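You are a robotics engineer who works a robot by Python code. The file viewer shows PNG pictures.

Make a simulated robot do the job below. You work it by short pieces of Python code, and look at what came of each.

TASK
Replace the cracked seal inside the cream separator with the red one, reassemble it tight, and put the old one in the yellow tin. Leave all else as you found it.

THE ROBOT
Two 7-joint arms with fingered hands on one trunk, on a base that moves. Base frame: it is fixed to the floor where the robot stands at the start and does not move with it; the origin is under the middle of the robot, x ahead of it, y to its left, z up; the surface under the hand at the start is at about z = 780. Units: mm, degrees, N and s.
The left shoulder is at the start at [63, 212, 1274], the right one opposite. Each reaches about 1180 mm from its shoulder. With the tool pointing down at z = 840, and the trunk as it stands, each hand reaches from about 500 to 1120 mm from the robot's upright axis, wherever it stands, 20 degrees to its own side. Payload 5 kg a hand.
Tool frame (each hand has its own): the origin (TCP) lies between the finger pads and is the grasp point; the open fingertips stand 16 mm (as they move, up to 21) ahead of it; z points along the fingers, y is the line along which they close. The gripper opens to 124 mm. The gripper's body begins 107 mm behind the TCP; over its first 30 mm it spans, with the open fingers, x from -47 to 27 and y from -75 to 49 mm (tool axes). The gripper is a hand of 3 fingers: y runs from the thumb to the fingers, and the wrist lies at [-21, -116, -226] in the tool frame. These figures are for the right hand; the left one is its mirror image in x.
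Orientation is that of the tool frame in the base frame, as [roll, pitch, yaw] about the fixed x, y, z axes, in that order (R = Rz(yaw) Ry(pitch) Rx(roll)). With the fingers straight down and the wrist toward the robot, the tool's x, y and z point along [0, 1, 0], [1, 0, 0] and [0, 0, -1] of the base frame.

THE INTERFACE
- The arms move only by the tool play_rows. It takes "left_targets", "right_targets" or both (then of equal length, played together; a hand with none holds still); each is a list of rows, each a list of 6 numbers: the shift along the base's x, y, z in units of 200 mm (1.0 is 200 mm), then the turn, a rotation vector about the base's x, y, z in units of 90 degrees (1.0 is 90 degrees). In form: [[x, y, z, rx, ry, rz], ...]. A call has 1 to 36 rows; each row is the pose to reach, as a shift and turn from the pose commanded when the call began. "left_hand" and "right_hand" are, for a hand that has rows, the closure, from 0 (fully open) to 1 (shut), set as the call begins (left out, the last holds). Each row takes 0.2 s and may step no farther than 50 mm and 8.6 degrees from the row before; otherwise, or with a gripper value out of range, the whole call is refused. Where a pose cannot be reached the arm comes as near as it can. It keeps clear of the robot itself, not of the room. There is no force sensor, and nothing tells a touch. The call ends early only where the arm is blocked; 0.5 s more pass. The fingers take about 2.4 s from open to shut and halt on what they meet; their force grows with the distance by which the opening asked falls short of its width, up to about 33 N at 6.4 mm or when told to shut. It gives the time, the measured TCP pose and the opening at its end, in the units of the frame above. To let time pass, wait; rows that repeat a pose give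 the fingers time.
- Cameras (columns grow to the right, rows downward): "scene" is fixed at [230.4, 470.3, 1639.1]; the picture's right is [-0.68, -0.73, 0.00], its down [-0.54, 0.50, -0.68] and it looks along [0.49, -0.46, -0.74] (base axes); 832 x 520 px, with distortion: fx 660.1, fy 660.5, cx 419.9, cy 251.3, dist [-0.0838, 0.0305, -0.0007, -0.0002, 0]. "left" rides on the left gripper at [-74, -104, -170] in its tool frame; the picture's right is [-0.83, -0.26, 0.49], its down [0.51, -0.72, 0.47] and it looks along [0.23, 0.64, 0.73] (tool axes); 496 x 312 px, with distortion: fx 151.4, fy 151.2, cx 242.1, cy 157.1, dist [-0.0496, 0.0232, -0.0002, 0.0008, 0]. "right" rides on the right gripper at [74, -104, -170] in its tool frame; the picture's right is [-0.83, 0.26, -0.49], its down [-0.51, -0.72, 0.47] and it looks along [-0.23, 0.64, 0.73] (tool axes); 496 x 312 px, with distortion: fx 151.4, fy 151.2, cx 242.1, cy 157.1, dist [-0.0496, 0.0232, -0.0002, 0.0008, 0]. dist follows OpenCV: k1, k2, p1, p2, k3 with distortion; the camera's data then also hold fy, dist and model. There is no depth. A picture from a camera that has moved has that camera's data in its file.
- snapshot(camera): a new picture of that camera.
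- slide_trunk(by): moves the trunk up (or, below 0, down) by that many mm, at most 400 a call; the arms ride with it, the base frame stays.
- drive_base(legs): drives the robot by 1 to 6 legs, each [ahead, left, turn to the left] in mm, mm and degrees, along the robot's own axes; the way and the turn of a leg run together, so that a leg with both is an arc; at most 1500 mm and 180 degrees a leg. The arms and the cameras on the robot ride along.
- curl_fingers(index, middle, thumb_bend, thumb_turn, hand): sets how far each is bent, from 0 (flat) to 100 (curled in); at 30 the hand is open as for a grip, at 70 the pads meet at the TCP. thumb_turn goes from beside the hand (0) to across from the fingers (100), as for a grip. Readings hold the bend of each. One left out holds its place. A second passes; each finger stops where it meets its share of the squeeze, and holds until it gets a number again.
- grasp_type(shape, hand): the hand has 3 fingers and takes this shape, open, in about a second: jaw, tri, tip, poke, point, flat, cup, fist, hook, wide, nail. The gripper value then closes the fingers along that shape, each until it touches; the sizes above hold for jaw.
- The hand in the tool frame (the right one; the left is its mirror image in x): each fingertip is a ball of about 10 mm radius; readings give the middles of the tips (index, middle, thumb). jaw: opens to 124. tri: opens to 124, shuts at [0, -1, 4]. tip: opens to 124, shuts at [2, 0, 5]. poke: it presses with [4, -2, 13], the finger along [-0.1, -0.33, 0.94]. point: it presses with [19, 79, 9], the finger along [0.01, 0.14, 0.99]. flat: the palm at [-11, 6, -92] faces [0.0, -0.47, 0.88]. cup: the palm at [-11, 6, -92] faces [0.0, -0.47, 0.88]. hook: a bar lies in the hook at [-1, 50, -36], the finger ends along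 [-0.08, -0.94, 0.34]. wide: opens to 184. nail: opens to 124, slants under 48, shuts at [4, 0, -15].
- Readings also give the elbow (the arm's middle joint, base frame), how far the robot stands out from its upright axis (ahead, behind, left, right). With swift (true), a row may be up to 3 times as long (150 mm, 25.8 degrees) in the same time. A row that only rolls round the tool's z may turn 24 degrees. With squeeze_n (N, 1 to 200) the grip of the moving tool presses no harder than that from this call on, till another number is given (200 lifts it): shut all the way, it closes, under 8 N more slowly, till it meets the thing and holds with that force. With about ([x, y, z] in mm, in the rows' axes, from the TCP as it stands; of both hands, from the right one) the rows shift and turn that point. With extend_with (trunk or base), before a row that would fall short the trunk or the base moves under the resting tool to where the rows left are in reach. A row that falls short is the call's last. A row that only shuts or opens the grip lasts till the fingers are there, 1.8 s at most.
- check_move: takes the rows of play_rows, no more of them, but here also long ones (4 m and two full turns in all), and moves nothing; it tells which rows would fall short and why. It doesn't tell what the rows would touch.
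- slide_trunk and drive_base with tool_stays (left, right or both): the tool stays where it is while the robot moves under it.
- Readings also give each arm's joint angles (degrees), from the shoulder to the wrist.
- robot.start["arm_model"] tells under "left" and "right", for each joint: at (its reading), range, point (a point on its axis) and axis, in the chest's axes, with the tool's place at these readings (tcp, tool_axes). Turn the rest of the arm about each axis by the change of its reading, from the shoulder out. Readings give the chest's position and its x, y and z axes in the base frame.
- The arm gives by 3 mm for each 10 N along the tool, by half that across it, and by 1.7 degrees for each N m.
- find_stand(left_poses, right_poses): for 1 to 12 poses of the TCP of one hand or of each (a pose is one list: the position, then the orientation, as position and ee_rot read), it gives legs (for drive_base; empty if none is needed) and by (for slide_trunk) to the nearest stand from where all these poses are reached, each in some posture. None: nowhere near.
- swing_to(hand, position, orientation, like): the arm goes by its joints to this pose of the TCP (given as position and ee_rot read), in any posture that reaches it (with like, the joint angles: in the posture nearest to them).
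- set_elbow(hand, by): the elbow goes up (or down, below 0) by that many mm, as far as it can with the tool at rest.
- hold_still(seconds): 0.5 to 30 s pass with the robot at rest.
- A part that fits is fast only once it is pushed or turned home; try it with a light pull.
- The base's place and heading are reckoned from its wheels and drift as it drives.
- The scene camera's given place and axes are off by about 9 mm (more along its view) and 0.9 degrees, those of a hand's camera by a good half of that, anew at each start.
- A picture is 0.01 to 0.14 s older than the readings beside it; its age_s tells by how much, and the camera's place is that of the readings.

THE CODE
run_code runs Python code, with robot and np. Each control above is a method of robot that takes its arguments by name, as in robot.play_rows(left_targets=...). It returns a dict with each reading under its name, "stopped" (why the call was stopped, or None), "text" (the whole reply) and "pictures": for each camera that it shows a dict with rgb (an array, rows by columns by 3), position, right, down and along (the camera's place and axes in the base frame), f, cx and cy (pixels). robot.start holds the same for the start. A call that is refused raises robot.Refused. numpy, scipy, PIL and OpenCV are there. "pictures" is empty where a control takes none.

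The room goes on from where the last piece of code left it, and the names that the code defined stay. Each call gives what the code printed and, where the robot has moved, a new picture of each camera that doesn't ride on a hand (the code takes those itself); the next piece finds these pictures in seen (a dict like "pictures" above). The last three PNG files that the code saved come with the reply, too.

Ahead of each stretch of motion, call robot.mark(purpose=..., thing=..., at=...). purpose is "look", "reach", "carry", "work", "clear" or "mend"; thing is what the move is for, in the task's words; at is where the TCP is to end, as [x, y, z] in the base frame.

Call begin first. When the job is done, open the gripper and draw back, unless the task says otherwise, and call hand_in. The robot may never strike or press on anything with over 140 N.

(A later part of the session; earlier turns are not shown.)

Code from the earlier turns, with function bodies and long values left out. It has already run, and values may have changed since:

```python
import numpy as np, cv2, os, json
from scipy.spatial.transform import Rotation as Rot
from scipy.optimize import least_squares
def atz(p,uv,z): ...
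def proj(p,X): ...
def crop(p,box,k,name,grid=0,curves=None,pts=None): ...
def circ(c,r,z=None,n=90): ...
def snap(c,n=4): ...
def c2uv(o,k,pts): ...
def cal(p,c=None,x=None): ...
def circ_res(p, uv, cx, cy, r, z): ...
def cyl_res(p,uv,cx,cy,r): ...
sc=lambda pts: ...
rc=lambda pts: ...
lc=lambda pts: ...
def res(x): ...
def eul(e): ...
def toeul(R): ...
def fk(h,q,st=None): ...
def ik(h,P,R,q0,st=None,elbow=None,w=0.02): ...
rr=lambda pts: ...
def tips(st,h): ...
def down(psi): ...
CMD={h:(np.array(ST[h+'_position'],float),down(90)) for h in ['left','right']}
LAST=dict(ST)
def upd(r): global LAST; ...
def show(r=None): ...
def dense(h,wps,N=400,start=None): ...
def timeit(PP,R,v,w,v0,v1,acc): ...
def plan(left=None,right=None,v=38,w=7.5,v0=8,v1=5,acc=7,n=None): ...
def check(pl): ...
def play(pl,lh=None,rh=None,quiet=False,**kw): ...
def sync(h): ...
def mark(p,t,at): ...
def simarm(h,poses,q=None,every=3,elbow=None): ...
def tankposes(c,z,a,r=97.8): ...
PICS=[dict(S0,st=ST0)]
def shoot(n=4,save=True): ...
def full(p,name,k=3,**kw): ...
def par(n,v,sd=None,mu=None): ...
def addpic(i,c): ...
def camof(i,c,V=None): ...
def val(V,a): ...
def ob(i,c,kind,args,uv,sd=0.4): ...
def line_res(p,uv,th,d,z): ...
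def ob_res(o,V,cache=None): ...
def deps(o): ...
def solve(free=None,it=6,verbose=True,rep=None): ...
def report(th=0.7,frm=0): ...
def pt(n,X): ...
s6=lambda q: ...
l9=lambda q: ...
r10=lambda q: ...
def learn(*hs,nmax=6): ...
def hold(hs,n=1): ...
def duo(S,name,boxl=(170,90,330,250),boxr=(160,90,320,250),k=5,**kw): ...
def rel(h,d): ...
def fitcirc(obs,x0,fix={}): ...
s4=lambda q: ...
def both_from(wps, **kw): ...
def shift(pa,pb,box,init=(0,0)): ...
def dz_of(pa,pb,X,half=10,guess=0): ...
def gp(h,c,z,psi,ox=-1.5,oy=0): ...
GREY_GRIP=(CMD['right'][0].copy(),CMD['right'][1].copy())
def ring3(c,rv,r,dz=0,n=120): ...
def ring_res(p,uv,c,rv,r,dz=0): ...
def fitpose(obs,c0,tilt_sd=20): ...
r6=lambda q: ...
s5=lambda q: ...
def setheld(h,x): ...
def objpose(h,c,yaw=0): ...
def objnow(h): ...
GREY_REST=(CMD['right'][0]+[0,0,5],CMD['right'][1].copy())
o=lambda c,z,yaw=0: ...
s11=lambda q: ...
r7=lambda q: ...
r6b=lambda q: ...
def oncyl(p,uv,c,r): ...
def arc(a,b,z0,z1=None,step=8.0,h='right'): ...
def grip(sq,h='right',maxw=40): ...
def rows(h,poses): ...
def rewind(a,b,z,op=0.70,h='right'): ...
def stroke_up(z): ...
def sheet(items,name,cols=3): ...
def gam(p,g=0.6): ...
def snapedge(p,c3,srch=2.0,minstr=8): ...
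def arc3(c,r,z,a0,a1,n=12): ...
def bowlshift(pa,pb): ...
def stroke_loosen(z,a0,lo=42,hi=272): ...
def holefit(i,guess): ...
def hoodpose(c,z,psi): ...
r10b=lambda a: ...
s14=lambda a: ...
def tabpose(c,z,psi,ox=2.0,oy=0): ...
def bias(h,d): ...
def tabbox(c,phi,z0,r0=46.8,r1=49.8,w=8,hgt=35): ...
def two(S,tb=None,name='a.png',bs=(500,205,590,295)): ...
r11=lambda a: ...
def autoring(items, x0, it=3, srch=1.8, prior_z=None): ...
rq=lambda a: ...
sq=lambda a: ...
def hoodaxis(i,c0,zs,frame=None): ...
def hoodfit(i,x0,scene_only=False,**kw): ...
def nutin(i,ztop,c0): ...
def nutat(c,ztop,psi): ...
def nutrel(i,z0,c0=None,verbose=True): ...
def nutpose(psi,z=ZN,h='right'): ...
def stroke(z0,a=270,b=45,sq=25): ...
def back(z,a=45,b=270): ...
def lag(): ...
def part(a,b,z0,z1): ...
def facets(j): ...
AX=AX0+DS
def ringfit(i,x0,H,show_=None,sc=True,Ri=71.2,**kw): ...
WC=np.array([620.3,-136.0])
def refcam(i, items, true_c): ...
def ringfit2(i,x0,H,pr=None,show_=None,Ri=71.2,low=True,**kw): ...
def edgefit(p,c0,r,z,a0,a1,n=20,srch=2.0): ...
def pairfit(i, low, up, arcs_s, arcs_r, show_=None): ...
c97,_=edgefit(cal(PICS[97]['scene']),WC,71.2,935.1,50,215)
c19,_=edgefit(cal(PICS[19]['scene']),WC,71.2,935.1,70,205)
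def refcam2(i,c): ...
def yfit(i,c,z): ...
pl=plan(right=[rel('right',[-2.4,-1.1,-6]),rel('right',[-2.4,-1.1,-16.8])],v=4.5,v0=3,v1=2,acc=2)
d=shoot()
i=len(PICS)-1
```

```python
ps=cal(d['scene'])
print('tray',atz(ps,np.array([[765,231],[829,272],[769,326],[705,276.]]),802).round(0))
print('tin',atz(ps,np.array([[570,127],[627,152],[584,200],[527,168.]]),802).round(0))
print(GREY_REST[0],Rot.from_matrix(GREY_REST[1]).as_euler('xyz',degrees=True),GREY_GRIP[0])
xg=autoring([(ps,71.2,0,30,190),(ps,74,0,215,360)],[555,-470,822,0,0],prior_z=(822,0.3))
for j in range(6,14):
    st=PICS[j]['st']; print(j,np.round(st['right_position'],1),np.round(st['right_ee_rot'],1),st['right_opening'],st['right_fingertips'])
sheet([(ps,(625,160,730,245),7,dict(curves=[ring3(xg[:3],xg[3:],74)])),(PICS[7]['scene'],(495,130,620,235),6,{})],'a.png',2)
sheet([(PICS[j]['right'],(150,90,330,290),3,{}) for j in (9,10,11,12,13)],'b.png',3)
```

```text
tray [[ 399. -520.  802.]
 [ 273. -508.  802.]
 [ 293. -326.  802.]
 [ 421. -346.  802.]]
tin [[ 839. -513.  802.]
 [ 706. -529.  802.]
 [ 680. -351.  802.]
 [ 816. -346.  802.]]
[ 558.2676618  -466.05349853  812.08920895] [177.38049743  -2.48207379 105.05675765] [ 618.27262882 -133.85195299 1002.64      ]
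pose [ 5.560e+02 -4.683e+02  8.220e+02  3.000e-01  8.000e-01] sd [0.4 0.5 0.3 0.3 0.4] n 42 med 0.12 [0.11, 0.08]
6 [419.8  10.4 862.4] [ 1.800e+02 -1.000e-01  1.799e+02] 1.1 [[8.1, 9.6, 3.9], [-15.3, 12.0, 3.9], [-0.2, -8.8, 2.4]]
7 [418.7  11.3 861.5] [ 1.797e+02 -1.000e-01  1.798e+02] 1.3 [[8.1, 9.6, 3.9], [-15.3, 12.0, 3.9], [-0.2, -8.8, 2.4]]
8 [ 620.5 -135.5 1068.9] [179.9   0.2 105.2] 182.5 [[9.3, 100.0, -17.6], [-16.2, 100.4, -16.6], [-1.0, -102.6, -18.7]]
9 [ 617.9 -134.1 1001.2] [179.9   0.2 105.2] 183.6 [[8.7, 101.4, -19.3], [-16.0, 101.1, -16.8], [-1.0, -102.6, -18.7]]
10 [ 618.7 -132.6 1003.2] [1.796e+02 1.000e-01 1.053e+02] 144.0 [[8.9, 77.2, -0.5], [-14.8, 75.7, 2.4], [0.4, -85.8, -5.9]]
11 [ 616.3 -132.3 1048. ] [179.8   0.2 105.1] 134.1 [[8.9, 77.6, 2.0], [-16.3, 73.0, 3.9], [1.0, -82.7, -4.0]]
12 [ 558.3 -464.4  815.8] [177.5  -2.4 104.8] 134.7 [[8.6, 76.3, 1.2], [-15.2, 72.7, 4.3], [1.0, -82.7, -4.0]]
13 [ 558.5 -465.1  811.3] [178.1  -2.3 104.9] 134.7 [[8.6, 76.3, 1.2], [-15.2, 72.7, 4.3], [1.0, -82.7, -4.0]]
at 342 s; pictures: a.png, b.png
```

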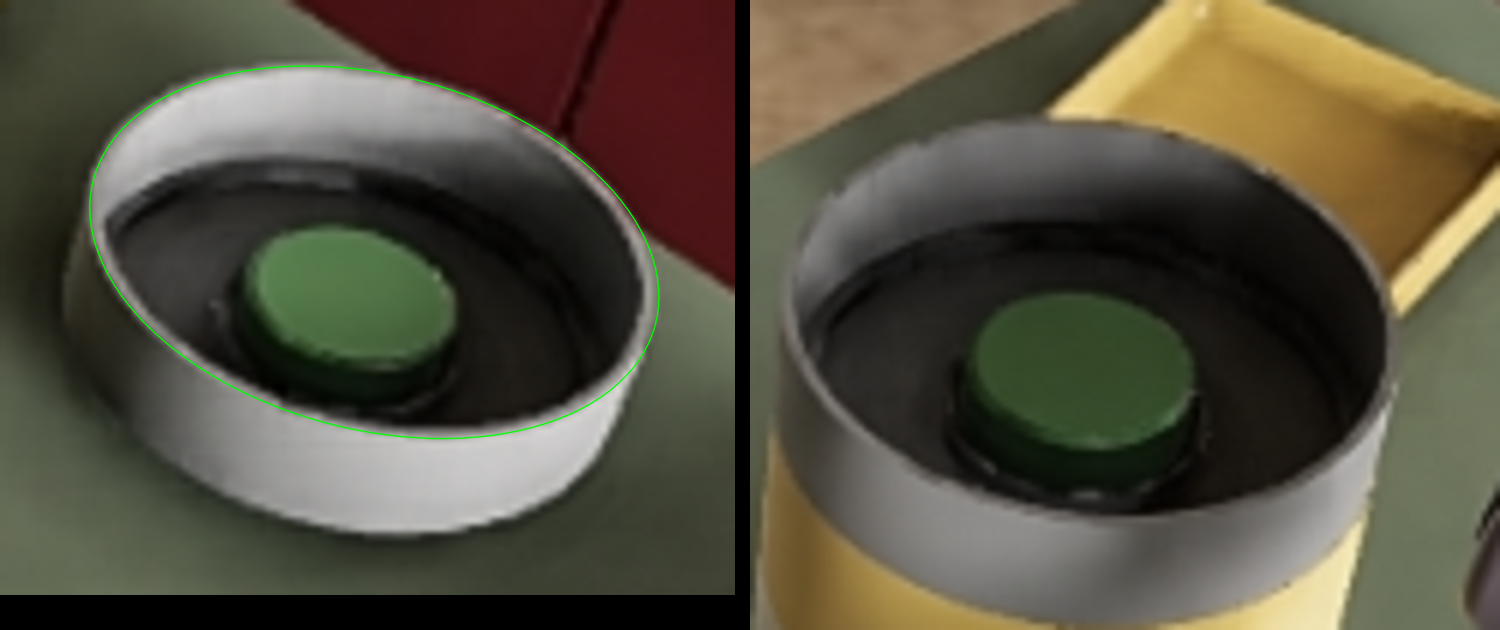

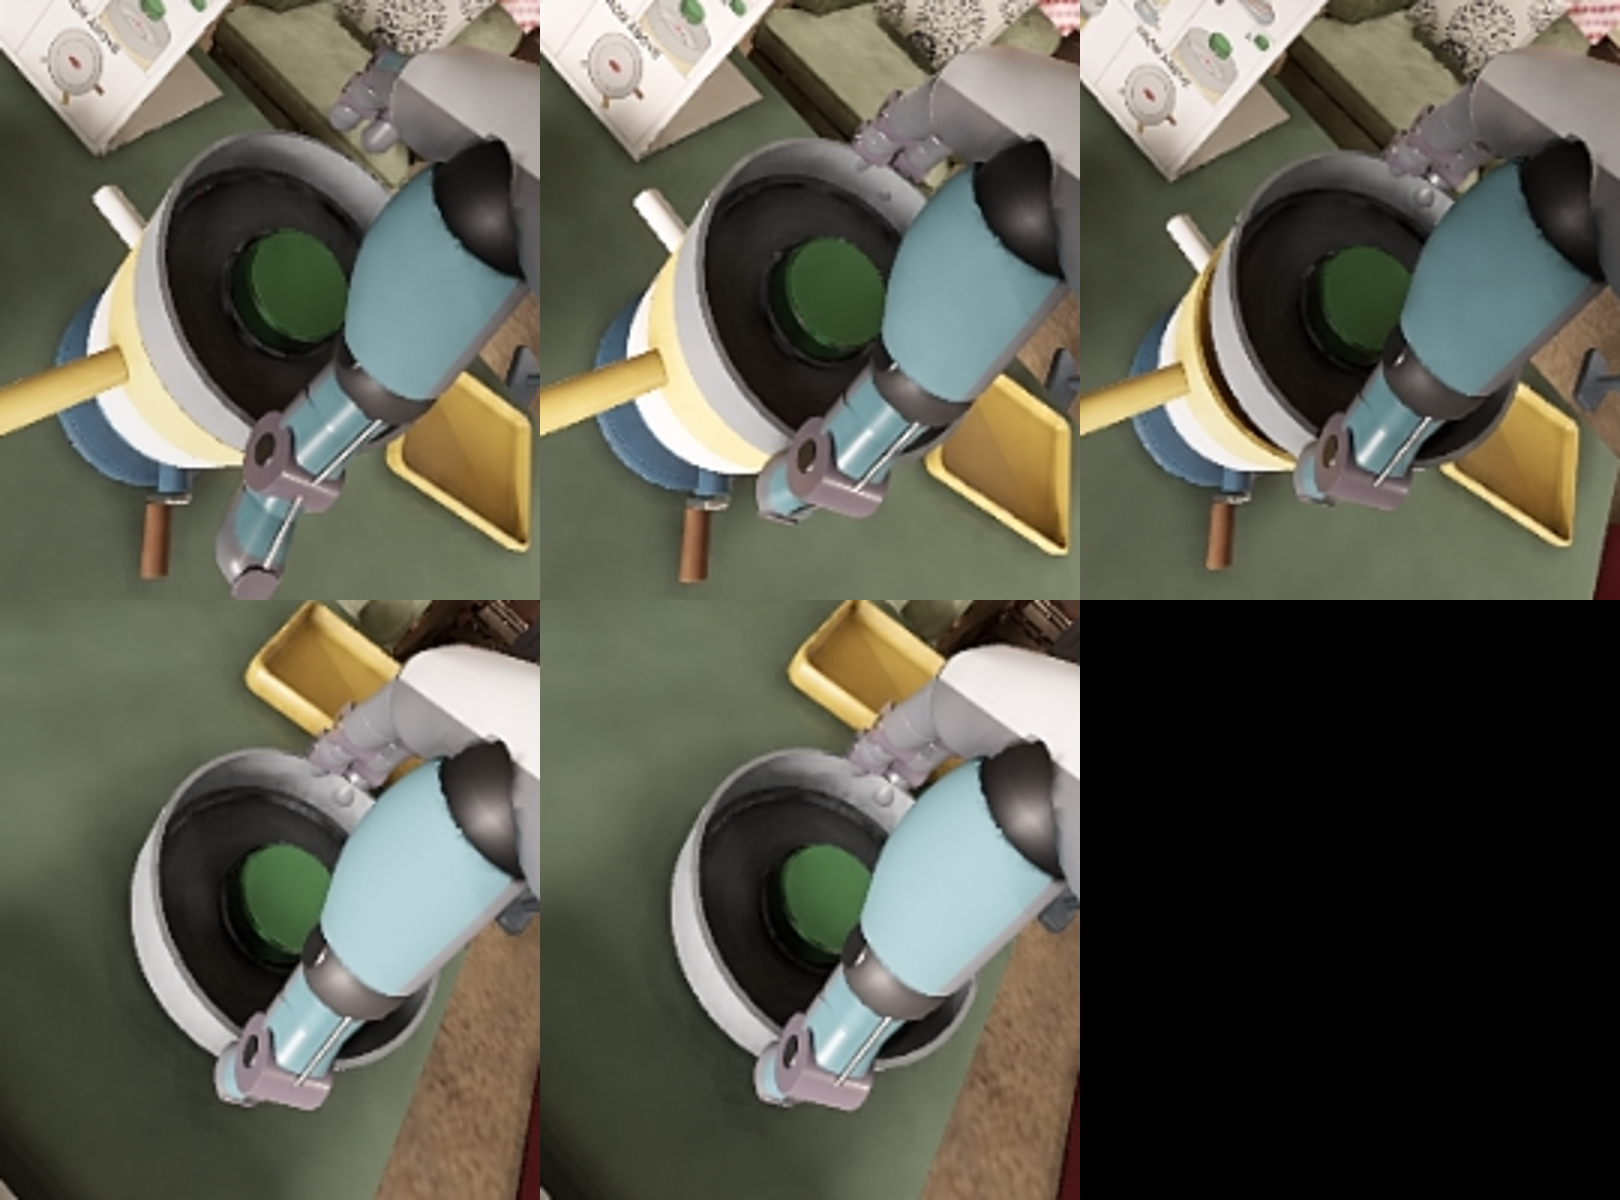

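```python
P0=CMD['right'][0].copy()
GC=np.array([555.5,-468.8])
GG=gp('right',GC,809.5,105); hov=(GG[0]+[0,0,40],GG[1])
pl=plan(right=[(P0+[0,0,28],150),(np.array([610,-185,1030.]),143),(np.array([580,-340,1005.]),122),(np.r_[GG[0][:2]+[3,18],915],106),hov],v=36,v0=6,v1=7,acc=7)
for P,R in pl['right']: print(P.round(0),end=' ')
if check(pl):
    mark('clear','yellow spout ring',P0+[0,0,45])
    play(hold(['right']),rh=0.07,quiet=True); print(LAST['right_opening'])
    if LAST['right_opening']>155:
        mark('reach','grey float chamber',GG[0])
        play(pl)
        d=shoot(); i=len(PICS)-1
        ps,pr=cal(d['scene']),cal(d['right'])
        xg=autoring([(ps,71.2,0,60,190),(pr,71.2,0,100,190),(pr,74,0,20,80),(pr,74,-33.7,110,190)],[*GC,822,0,0])
        sheet([(ps,(460,140,640,320),4,{}),(pr,(130,100,330,290),4,dict(curves=[ring3(xg[:3],xg[3:],74)]))],'a.png',2)
        cy,_=edgefit(ps,WC,71.2,986.3,50,215); print('yellow rim',cy)
        print('vs seated',[shift(PICS[13]['scene'],d['scene'],b)[0].round(2) for b in ((552,240,588,284),(505,235,550,256),(520,215,580,232),(468,252,510,284))])
```

```text
[ 617. -135.  982.] [ 617. -135.  998.] [ 615. -146. 1016.] [ 612. -171. 1028.] [ 607. -204. 1029.] [ 601. -238. 1026.] [ 594. -272. 1021.] [ 587. -305. 1014.] [ 580. -338. 1006.] [ 574. -369.  992.] [ 568. -398.  974.] [ 563. -423.  951.] [ 559. -444.  924.] [ 557. -457.  898.] [ 556. -463.  876.] [ 555. -466.  859.] [ 555. -467.  850.] 17 rows: every row is in reach
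170.2
t 347.2 stopped None trunk [-465.0, 98.0]
  left [421.9, 209.7, 940.9] [-179.9, 0.0, -0.2] cmd [419.8 209.2 940.1] open 49.7 jaw elbow [142.2, 616.0, 1033.9] 
     q [33.7, 59.4, -14.0, 136.2, 90.2, -81.1, -39.3] tips [[-8.5, 33.5, 5.3], [15.7, 33.7, 5.2], [-0.5, -36.2, 3.5]]
  right [556.5, -467.6, 849.4] [180.0, -0.2, 105.4] cmd [ 555.1 -467.4  849.5] open 170.7 wide elbow [43.2, -677.1, 1153.9] 
     q [-2.2, 75.1, 9.0, 118.4, 61.1, -44.7, 14.2] tips [[8.4, 95.1, -12.8], [-14.8, 95.4, -12.5], [0.6, -95.9, -14.5]]
pics # 102
pose [ 5.558e+02 -4.714e+02  8.202e+02 -1.000e-01  8.000e-01] sd [0.3 0.3 1.  0.8 0.3] n 49 med 0.1 [0.0, -0.0, -0.08, -0.02]
yellow rim [ 620.52438359 -137.06645461]
vs seated [array([-0.07, -1.64]), array([-0.9 , -1.05]), array([-0.8, -1. ]), array([-0.66, -0.99])]
at 347 s; pictures: scene, a.png
```

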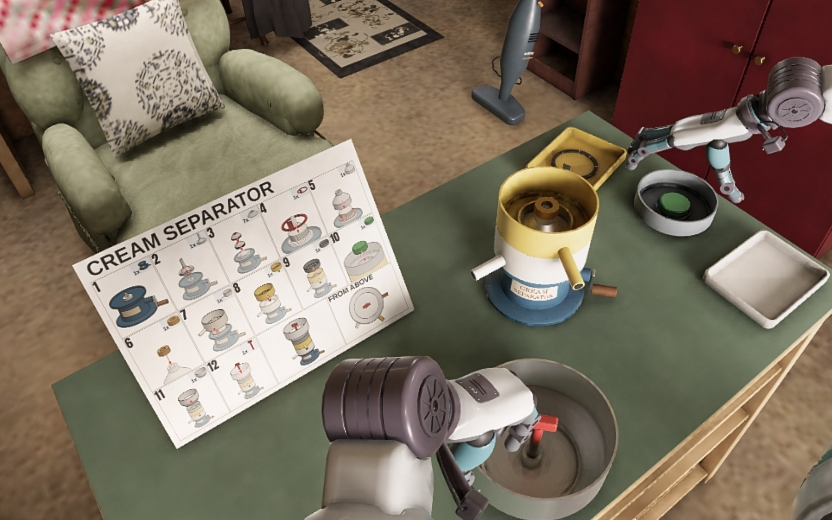

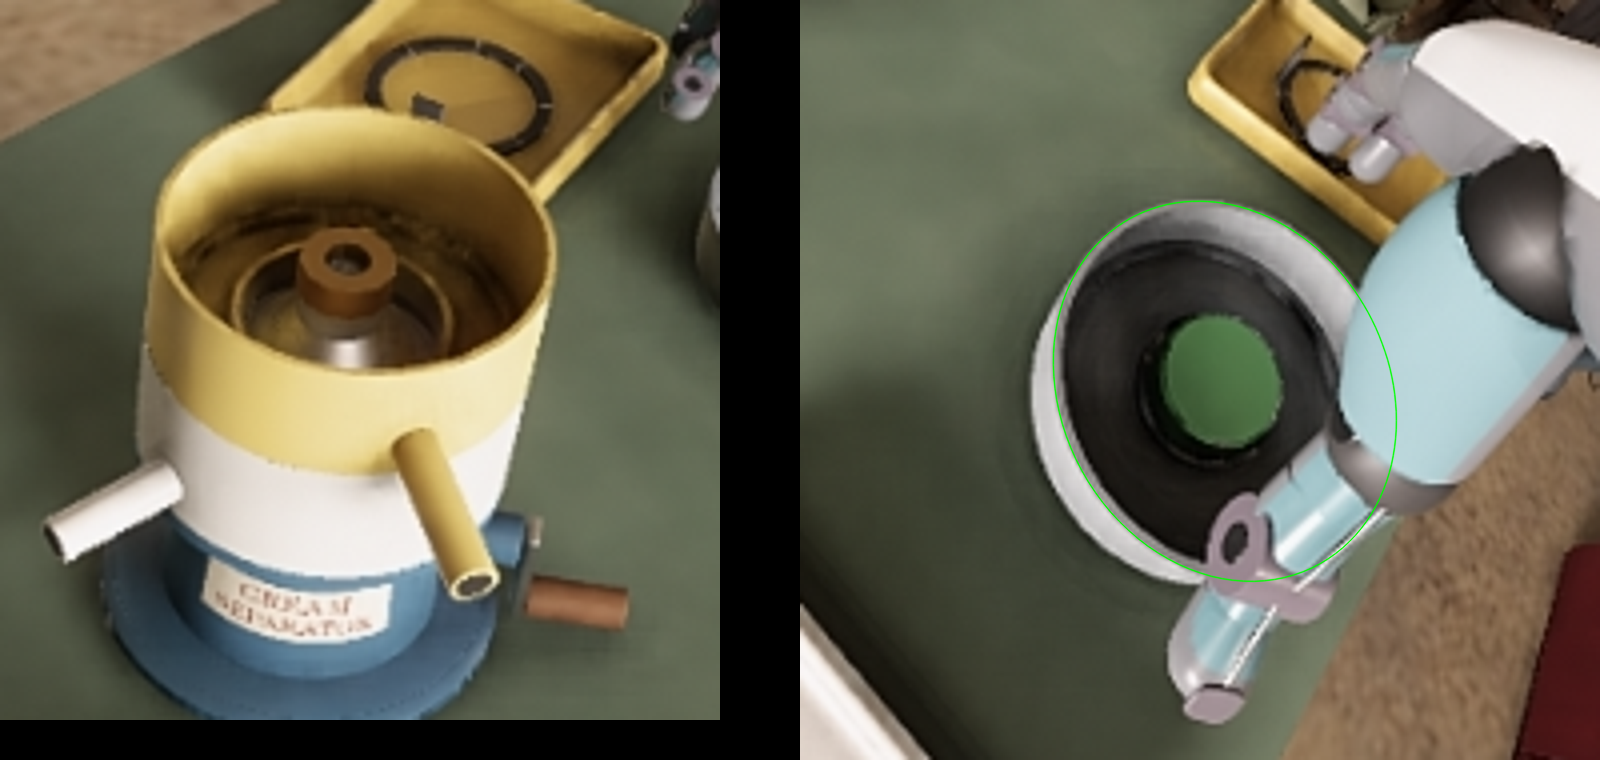

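```python
GG=gp('right',np.array([554.8,-470.2]),808.3,105)
mark('reach','grey float chamber',GG[0])
play(plan(right=[GG],v=16,v0=6,v1=4,acc=5),quiet=True)
grip(10,maxw=150); show()
d=shoot(); i=len(PICS)-1
print('moved',shift(PICS[102]['scene'],d['scene'],(645,200,700,236)))
sheet([(PICS[j]['right'],(150,100,330,290),3,{}) for j in (10,11,i)],'a.png',3)
ps,pr=cal(d['scene']),cal(d['right'])
xg=autoring([(ps,71.2,0,60,190),(pr,71.2,0,100,190),(pr,74,0,40,80),(pr,74,-33.7,110,190)],[555.5,-470.5,821,0,0])
```

```text
gripped 145.2 [[8.8, 81.1, -2.0], [-15.0, 78.4, 2.0], [0.8, -85.8, -5.5]]
t 350.1 stopped None trunk [-465.0, 98.0]
  left [421.5, 209.6, 940.9] [-179.9, 0.0, -0.2] cmd [419.8 209.2 940.1] open 49.7 jaw elbow [139.7, 619.7, 1033.6] 
     q [33.7, 59.4, -14.0, 136.3, 90.2, -81.1, -39.3] tips [[-8.5, 33.5, 5.3], [15.7, 33.7, 5.2], [-0.5, -36.2, 3.5]]
  right [555.0, -469.3, 809.0] [179.8, -0.1, 104.8] cmd [ 554.4 -468.8  808.3] open 145.2 wide elbow [40.5, -668.4, 1127.8] 
     q [2.0, 72.6, 2.0, 115.9, 57.6, -42.7, 14.0] tips [[8.8, 81.1, -2.0], [-15.0, 78.4, 2.0], [0.8, -85.8, -5.5]]
pics # 103
moved (array([0.50621703, 0.14883132]), np.float32(0.99815375))
pose [ 5.543e+02 -4.714e+02  8.200e+02  4.000e-01  8.000e-01] sd [0.3 0.2 1.  0.7 0.3] n 45 med 0.1 [0.02, 0.02, -0.07, -0.05]
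at 350 s; pictures: scene, a.png
```

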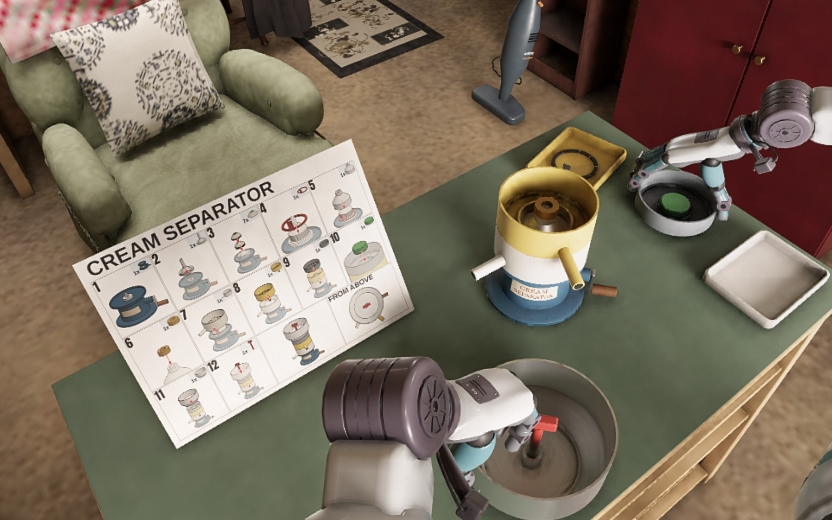

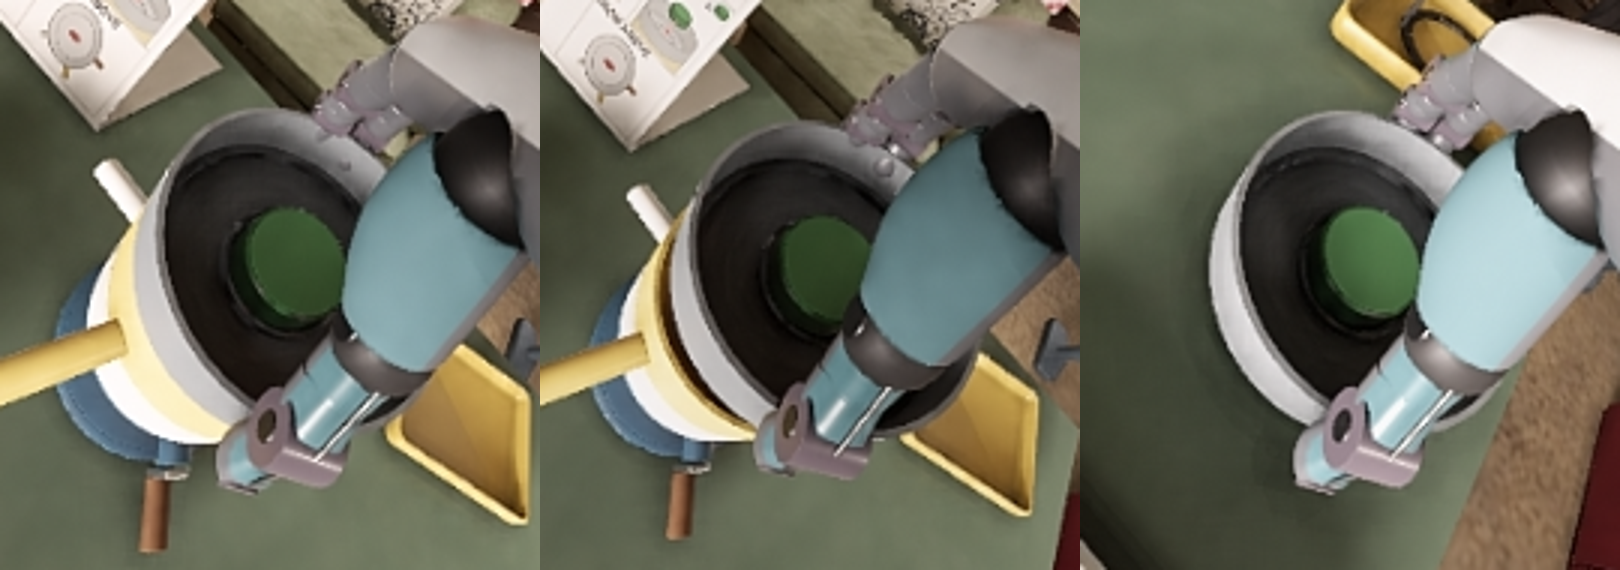

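```python
GT=gp('right',np.array([620.0,-135.6]),1025,105)
mark('carry','grey float chamber',GT[0]-[0,0,16])
play(plan(right=[rel('right',[0,1,30])],v=12,v0=4,v1=8,acc=4))
d=shoot(); i=len(PICS)-1
ps,pr=cal(d['scene']),cal(d['right'])
xg=autoring([(ps,71.2,0,60,190),(pr,71.2,0,100,190),(pr,74,0,40,80),(pr,74,-33.7,110,190)],[554.5,-470.5,849,0,0],srch=2.3)
sheet([(PICS[j]['right'],(150,100,330,290),3,{}) for j in (11,103,i)],'a.png',3)
print([shift(PICS[103]['right'],d['right'],b)[0].round(1) for b in ((215,140,245,160),(202,175,222,210),(228,165,262,205))])
```

```text
t 351.4 stopped None trunk [-465.0, 98.0]
  left [421.7, 209.6, 940.7] [-179.9, 0.1, -0.1] cmd [419.8 209.2 940.1] open 49.7 jaw elbow [138.6, 617.4, 1031.6] 
     q [33.6, 59.4, -14.0, 136.3, 90.2, -81.1, -39.3] tips [[-8.5, 33.5, 5.3], [15.7, 33.7, 5.2], [-0.5, -36.2, 3.5]]
  right [554.6, -468.5, 837.7] [179.9, -0.2, 104.8] cmd [ 554.4 -467.8  838.3] open 143.1 wide elbow [44.2, -673.4, 1148.5] 
     q [-1.7, 74.7, 7.6, 117.9, 59.9, -44.1, 14.8] tips [[8.4, 80.5, -1.5], [-16.0, 79.4, 1.0], [0.8, -83.5, -4.9]]
pics # 104
pose [ 5.564e+02 -4.721e+02  8.466e+02  1.000e-01  4.000e-01] sd [0.4 0.3 1.2 0.8 0.6] n 47 med 0.29 [-0.15, 0.1, -1.11, -0.03]
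[array([-0. , -0.3]), array([-0.2, -0.8]), array([-2. , -0.9])]
at 351 s; pictures: scene, a.png
```

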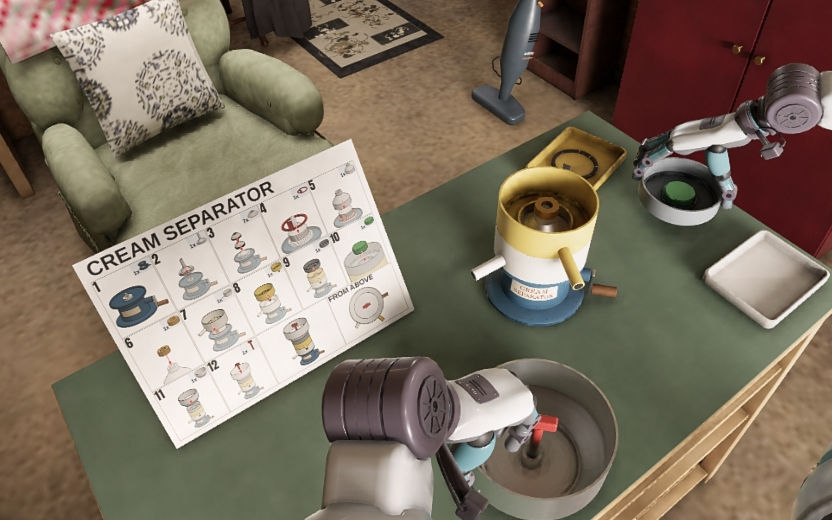

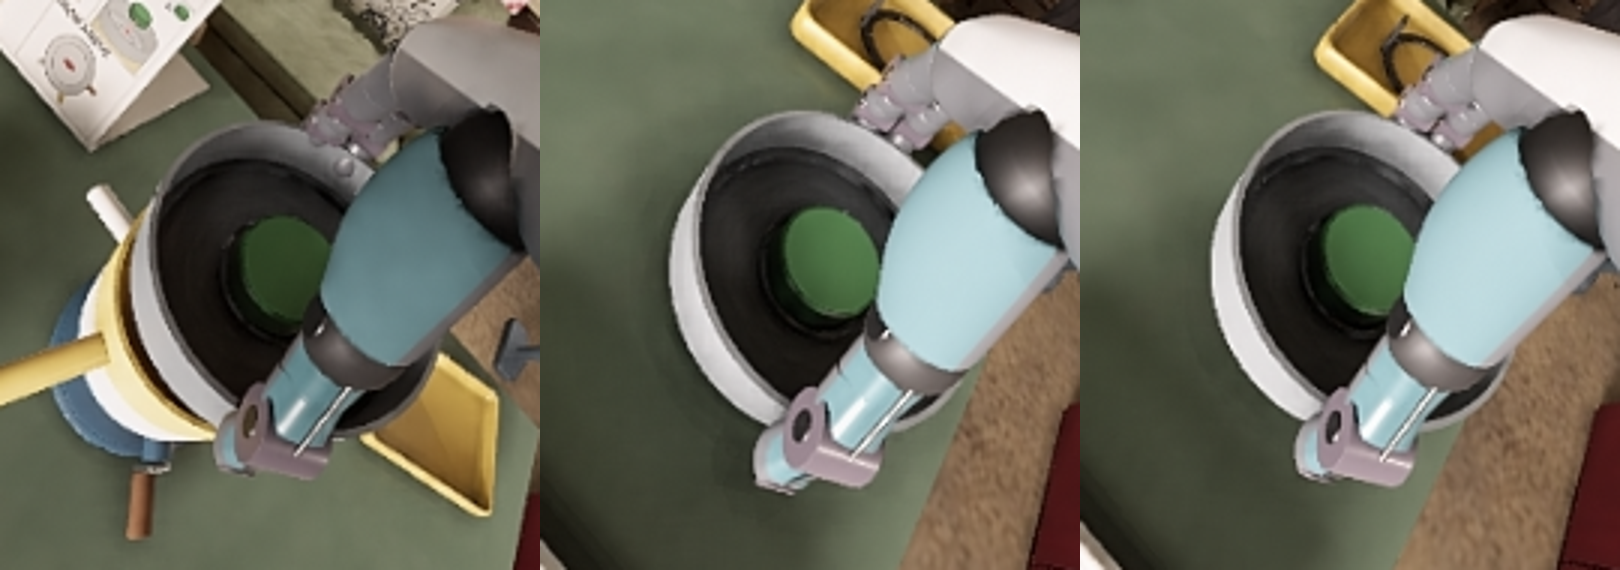

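```python
GT=(np.array([619.8,-134.0,1023.5]),down(105))
pl=plan(right=[(np.array([560,-447,930.]),105),(np.array([584,-330,1028.]),105),(np.array([609,-195,1052.]),105),(GT[0]+[-0.5,-4,18],105),GT],v=28,v0=7,v1=4,acc=5)
for P,R in pl['right']: print(P.round(0),end=' ')
def gfit(i,c,z,name=None,pr=None):
    ps=cal(PICS[i]['scene']); pr=pr or cal(PICS[i]['right'])
    az=lambda p:np.degrees(np.arctan2(p['position'][1]-c[1],p['position'][0]-c[0]))
    a_s,a_r=az(ps),az(pr)
    it=[(pr,71.2,0,a_r-60,a_r+25),(pr,74,0,a_r-125,a_r-80),(ps,71.2,0,a_s-55,a_s+60),(pr,74,-33.7,a_r-45,a_r+25),(ps,74,-33.7,a_s-60,a_s+65)]
    x=autoring(it,[*c,z,0,0],srch=2.0)
    Rr=Rot.from_rotvec(np.radians([x[3],x[4],0])).as_matrix(); print('   bottom',((x[:3]+Rr@[0,0,-37])).round(1))
    if name:
        cur=lambda p:[arc3([0,0],r,dz,a0,a1,20)@Rr.T+x[:3] for qq,r,dz,a0,a1 in it if qq is p]
        u=proj(ps,x[:3]-[0,0,25])[0].astype(int); v=proj(pr,x[:3]-[0,0,25])[0].astype(int)
        sheet([(ps,(u[0]-70,u[1]-70,u[0]+70,u[1]+70),6,dict(curves=cur(ps))),(pr,(v[0]-70,v[1]-75,v[0]+70,v[1]+65),6,dict(curves=cur(pr)))],name,2)
    return x
if check(pl):
    play(pl)
    d=shoot(); i=len(PICS)-1
    gfit(9,[618.5,-135.5],1020); gfit(10,[618.5,-135.5],1020,'a.png')
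    x=gfit(i,[620.3,-136],1034,'b.png')
```

```text
[ 555. -467.  847.] [ 555. -466.  861.] [ 556. -463.  880.] [ 558. -457.  902.] [ 560. -448.  928.] [ 563. -435.  951.] [ 567. -417.  972.] [ 571. -397.  990.] [ 575. -376. 1006.] [ 580. -352. 1019.] [ 585. -327. 1029.] [ 589. -302. 1036.] [ 594. -275. 1042.] [ 599. -249. 1047.] [ 604. -222. 1051.] [ 609. -196. 1052.] [ 613. -171. 1051.] [ 617. -151. 1047.] [ 619. -137. 1040.] [ 620. -135. 1030.] [ 620. -134. 1024.] 21 rows: every row is in reach
t 356.0 stopped None trunk [-465.0, 98.0]
  left [421.7, 209.4, 940.9] [-179.9, -0.1, -0.3] cmd [419.8 209.2 940.1] open 49.7 jaw elbow [141.4, 618.4, 1035.1] 
     q [33.6, 59.4, -14.0, 136.2, 90.2, -81.1, -39.3] tips [[-8.5, 33.5, 5.3], [15.7, 33.7, 5.2], [-0.5, -36.2, 3.5]]
  right [621.1, -133.5, 1022.3] [179.9, -0.1, 104.8] cmd [ 619.8 -134.  1023.5] open 142.5 wide elbow [357.5, -531.6, 1472.2] 
     q [-27.7, 135.2, 40.5, 130.4, 54.1, -45.4, 85.3] tips [[9.0, 80.4, -1.3], [-15.4, 79.2, 2.4], [0.8, -83.5, -4.9]]
pics # 105
pose [ 6.1860e+02 -1.3620e+02  1.0185e+03  1.0000e+00  4.0000e-01] sd [0.2 0.2 0.5 0.5 0.4] n 57 med 0.1 [0.09, 0.8, -0.16, -0.1, 0.1]
   bottom [ 618.3 -135.6  981.5]
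pose [ 6.1860e+02 -1.3750e+02  1.0181e+03  9.0000e-01 -4.0000e-01] sd [0.3 0.2 0.6 0.5 0.4] n 61 med 0.11 [0.1, -0.11, -0.1, -0.12, -0.0]
   bottom [ 618.9 -136.9  981.1]
pose [ 6.2030e+02 -1.3660e+02  1.0353e+03  6.0000e-01 -2.0000e-01] sd [0.2 0.2 0.6 0.5 0.3] n 55 med 0.11 [-0.04, 0.35, 0.01, -0.09, 0.06]
   bottom [ 620.5 -136.2  998.3]
at 356 s; pictures: scene, a.png, b.png
```

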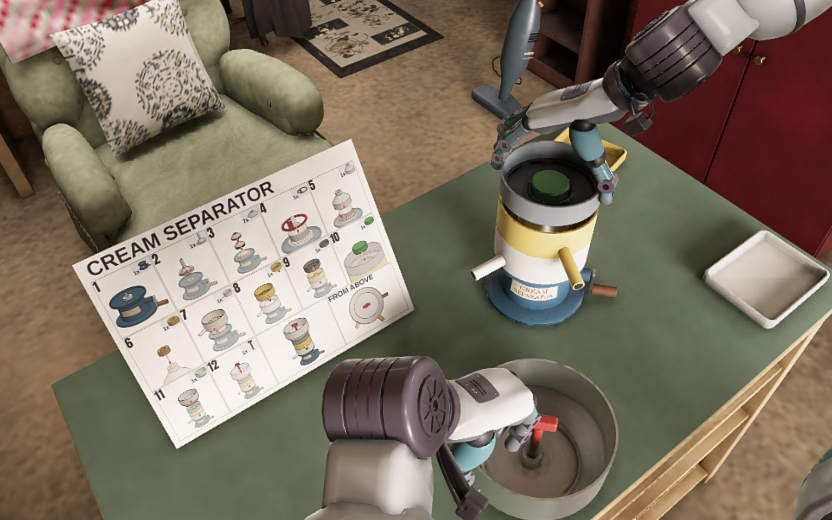

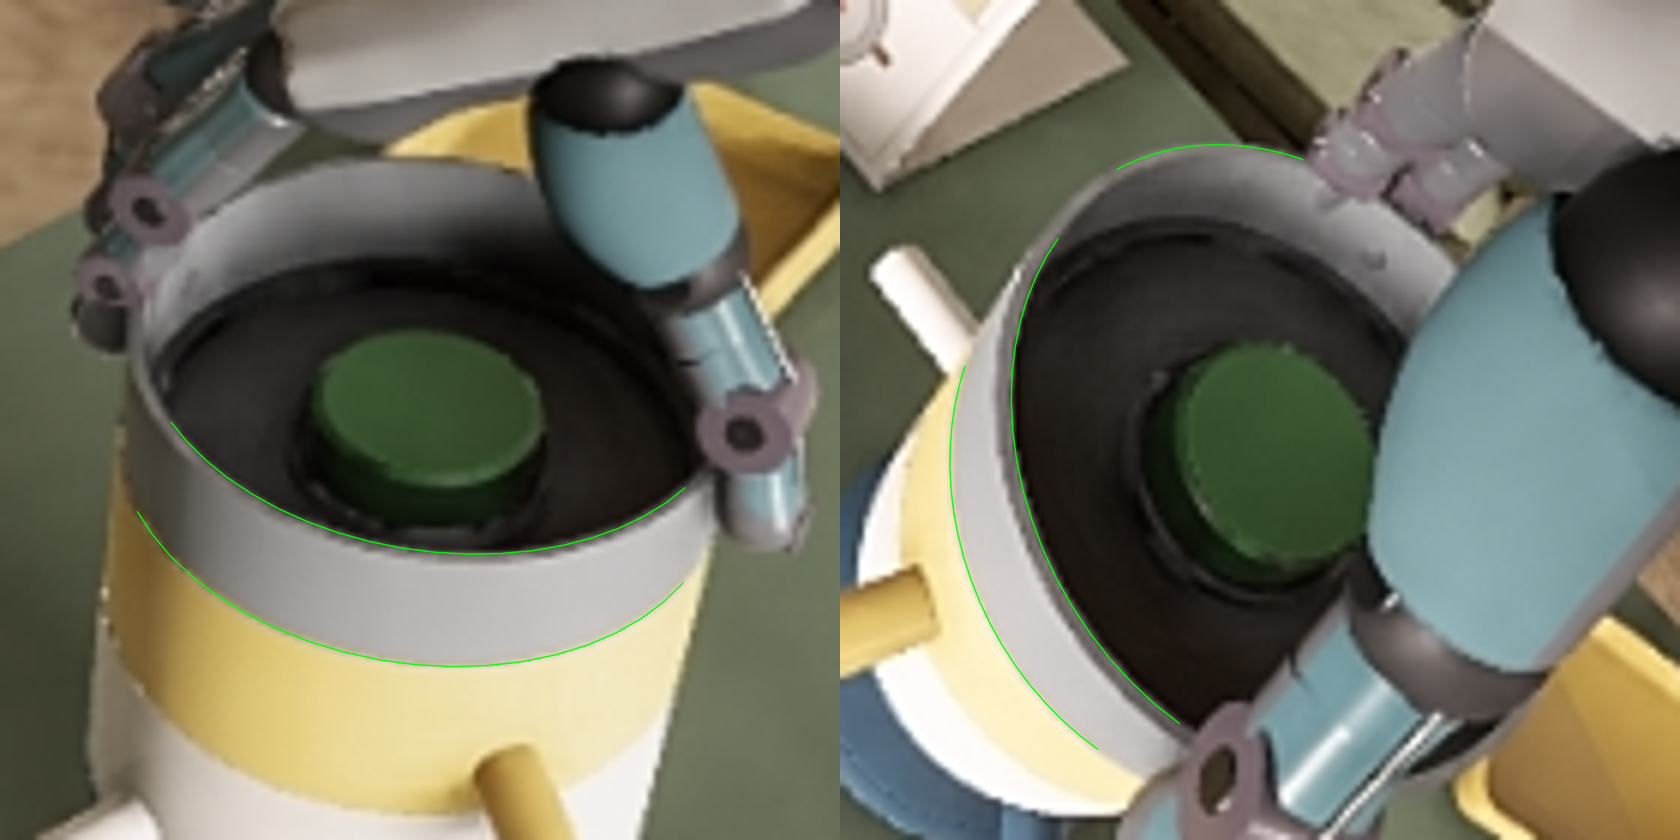

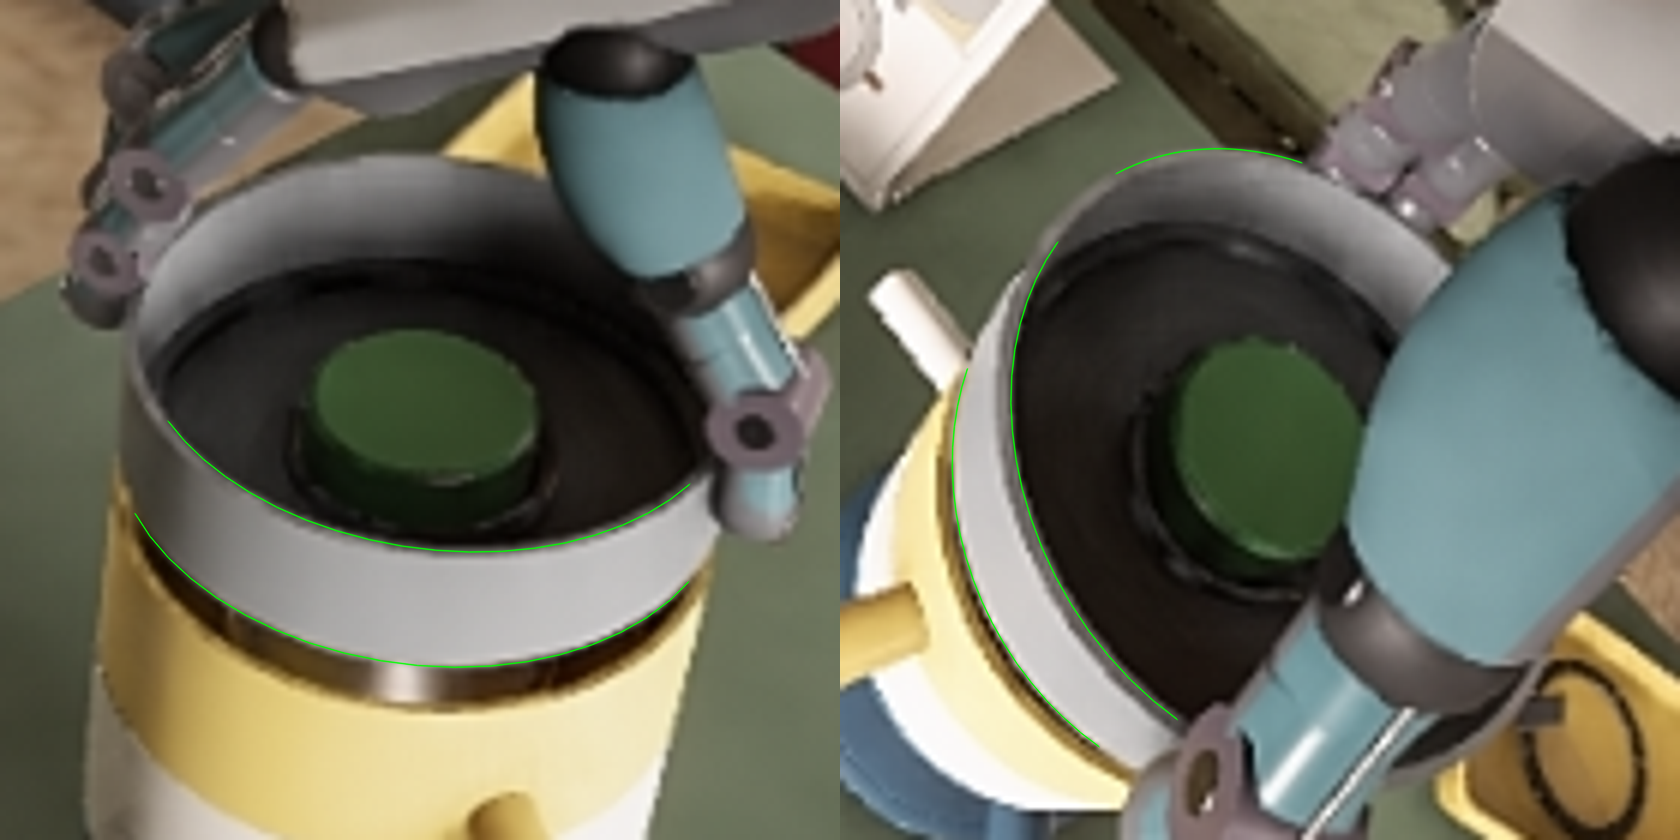

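```python
ps=cal(d['scene']); X=np.r_[AX,986]; J=np.array([proj(ps,X+e)[0]-proj(ps,X)[0] for e in ([1,0,0],[0,1,0])]).T
print('yellow shift',np.linalg.solve(J,[-0.85,-1.0]))
pl=plan(right=[rel('right',[0,-0.4,-6]),rel('right',[0,-0.4,-17.5])],v=4.5,v0=3,v1=2,acc=2)
play(pl)
d=shoot(); i=len(PICS)-1
x=gfit(i,[620.3,-136],1019,'b.png')
print('vs seated',[shift(PICS[9]['scene'],d['scene'],b)[0].round(2) for b in ((520,205,580,235),(502,195,530,230),(552,240,588,284),(505,235,550,256),(468,252,510,284))])
sheet([(PICS[j]['scene'],(460,140,630,310),5,{}) for j in (10,i)],'a.png',2)
```

```text
yellow shift [ 2.26209005 -0.80143569]
t 357.3 stopped None trunk [-465.0, 98.0]
  left [421.4, 209.7, 940.9] [-180.0, -0.1, -0.3] cmd [419.8 209.2 940.1] open 49.7 jaw elbow [141.4, 618.4, 1035.1] 
     q [33.6, 59.4, -14.0, 136.2, 90.2, -81.0, -39.3] tips [[-8.5, 33.5, 5.3], [15.7, 33.7, 5.2], [-0.5, -36.2, 3.5]]
  right [619.8, -134.0, 1007.5] [179.5, -0.1, 104.8] cmd [ 619.8 -134.4 1006. ] open 142.5 wide elbow [365.4, -534.2, 1461.9] 
     q [-30.0, 135.1, 40.5, 130.3, 50.7, -45.7, 87.2] tips [[9.0, 80.4, -1.3], [-15.4, 79.2, 2.4], [0.8, -83.5, -4.9]]
pics # 106
pose [ 6.2200e+02 -1.3830e+02  1.0177e+03  9.0000e-01 -2.0000e+00] sd [0.3 0.3 0.6 0.6 0.4] n 63 med 0.2 [-0.92, -0.16, -0.11, 0.05, -0.08]
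   bottom [ 623.2 -137.7  980.7]
vs seated [array([-0.4 , -0.91]), array([-0.39, -0.98]), array([-1.46, -0.38]), array([-0.19, -0.95]), array([-1.05, -1.66])]
at 357 s; pictures: scene, b.png, a.png
```

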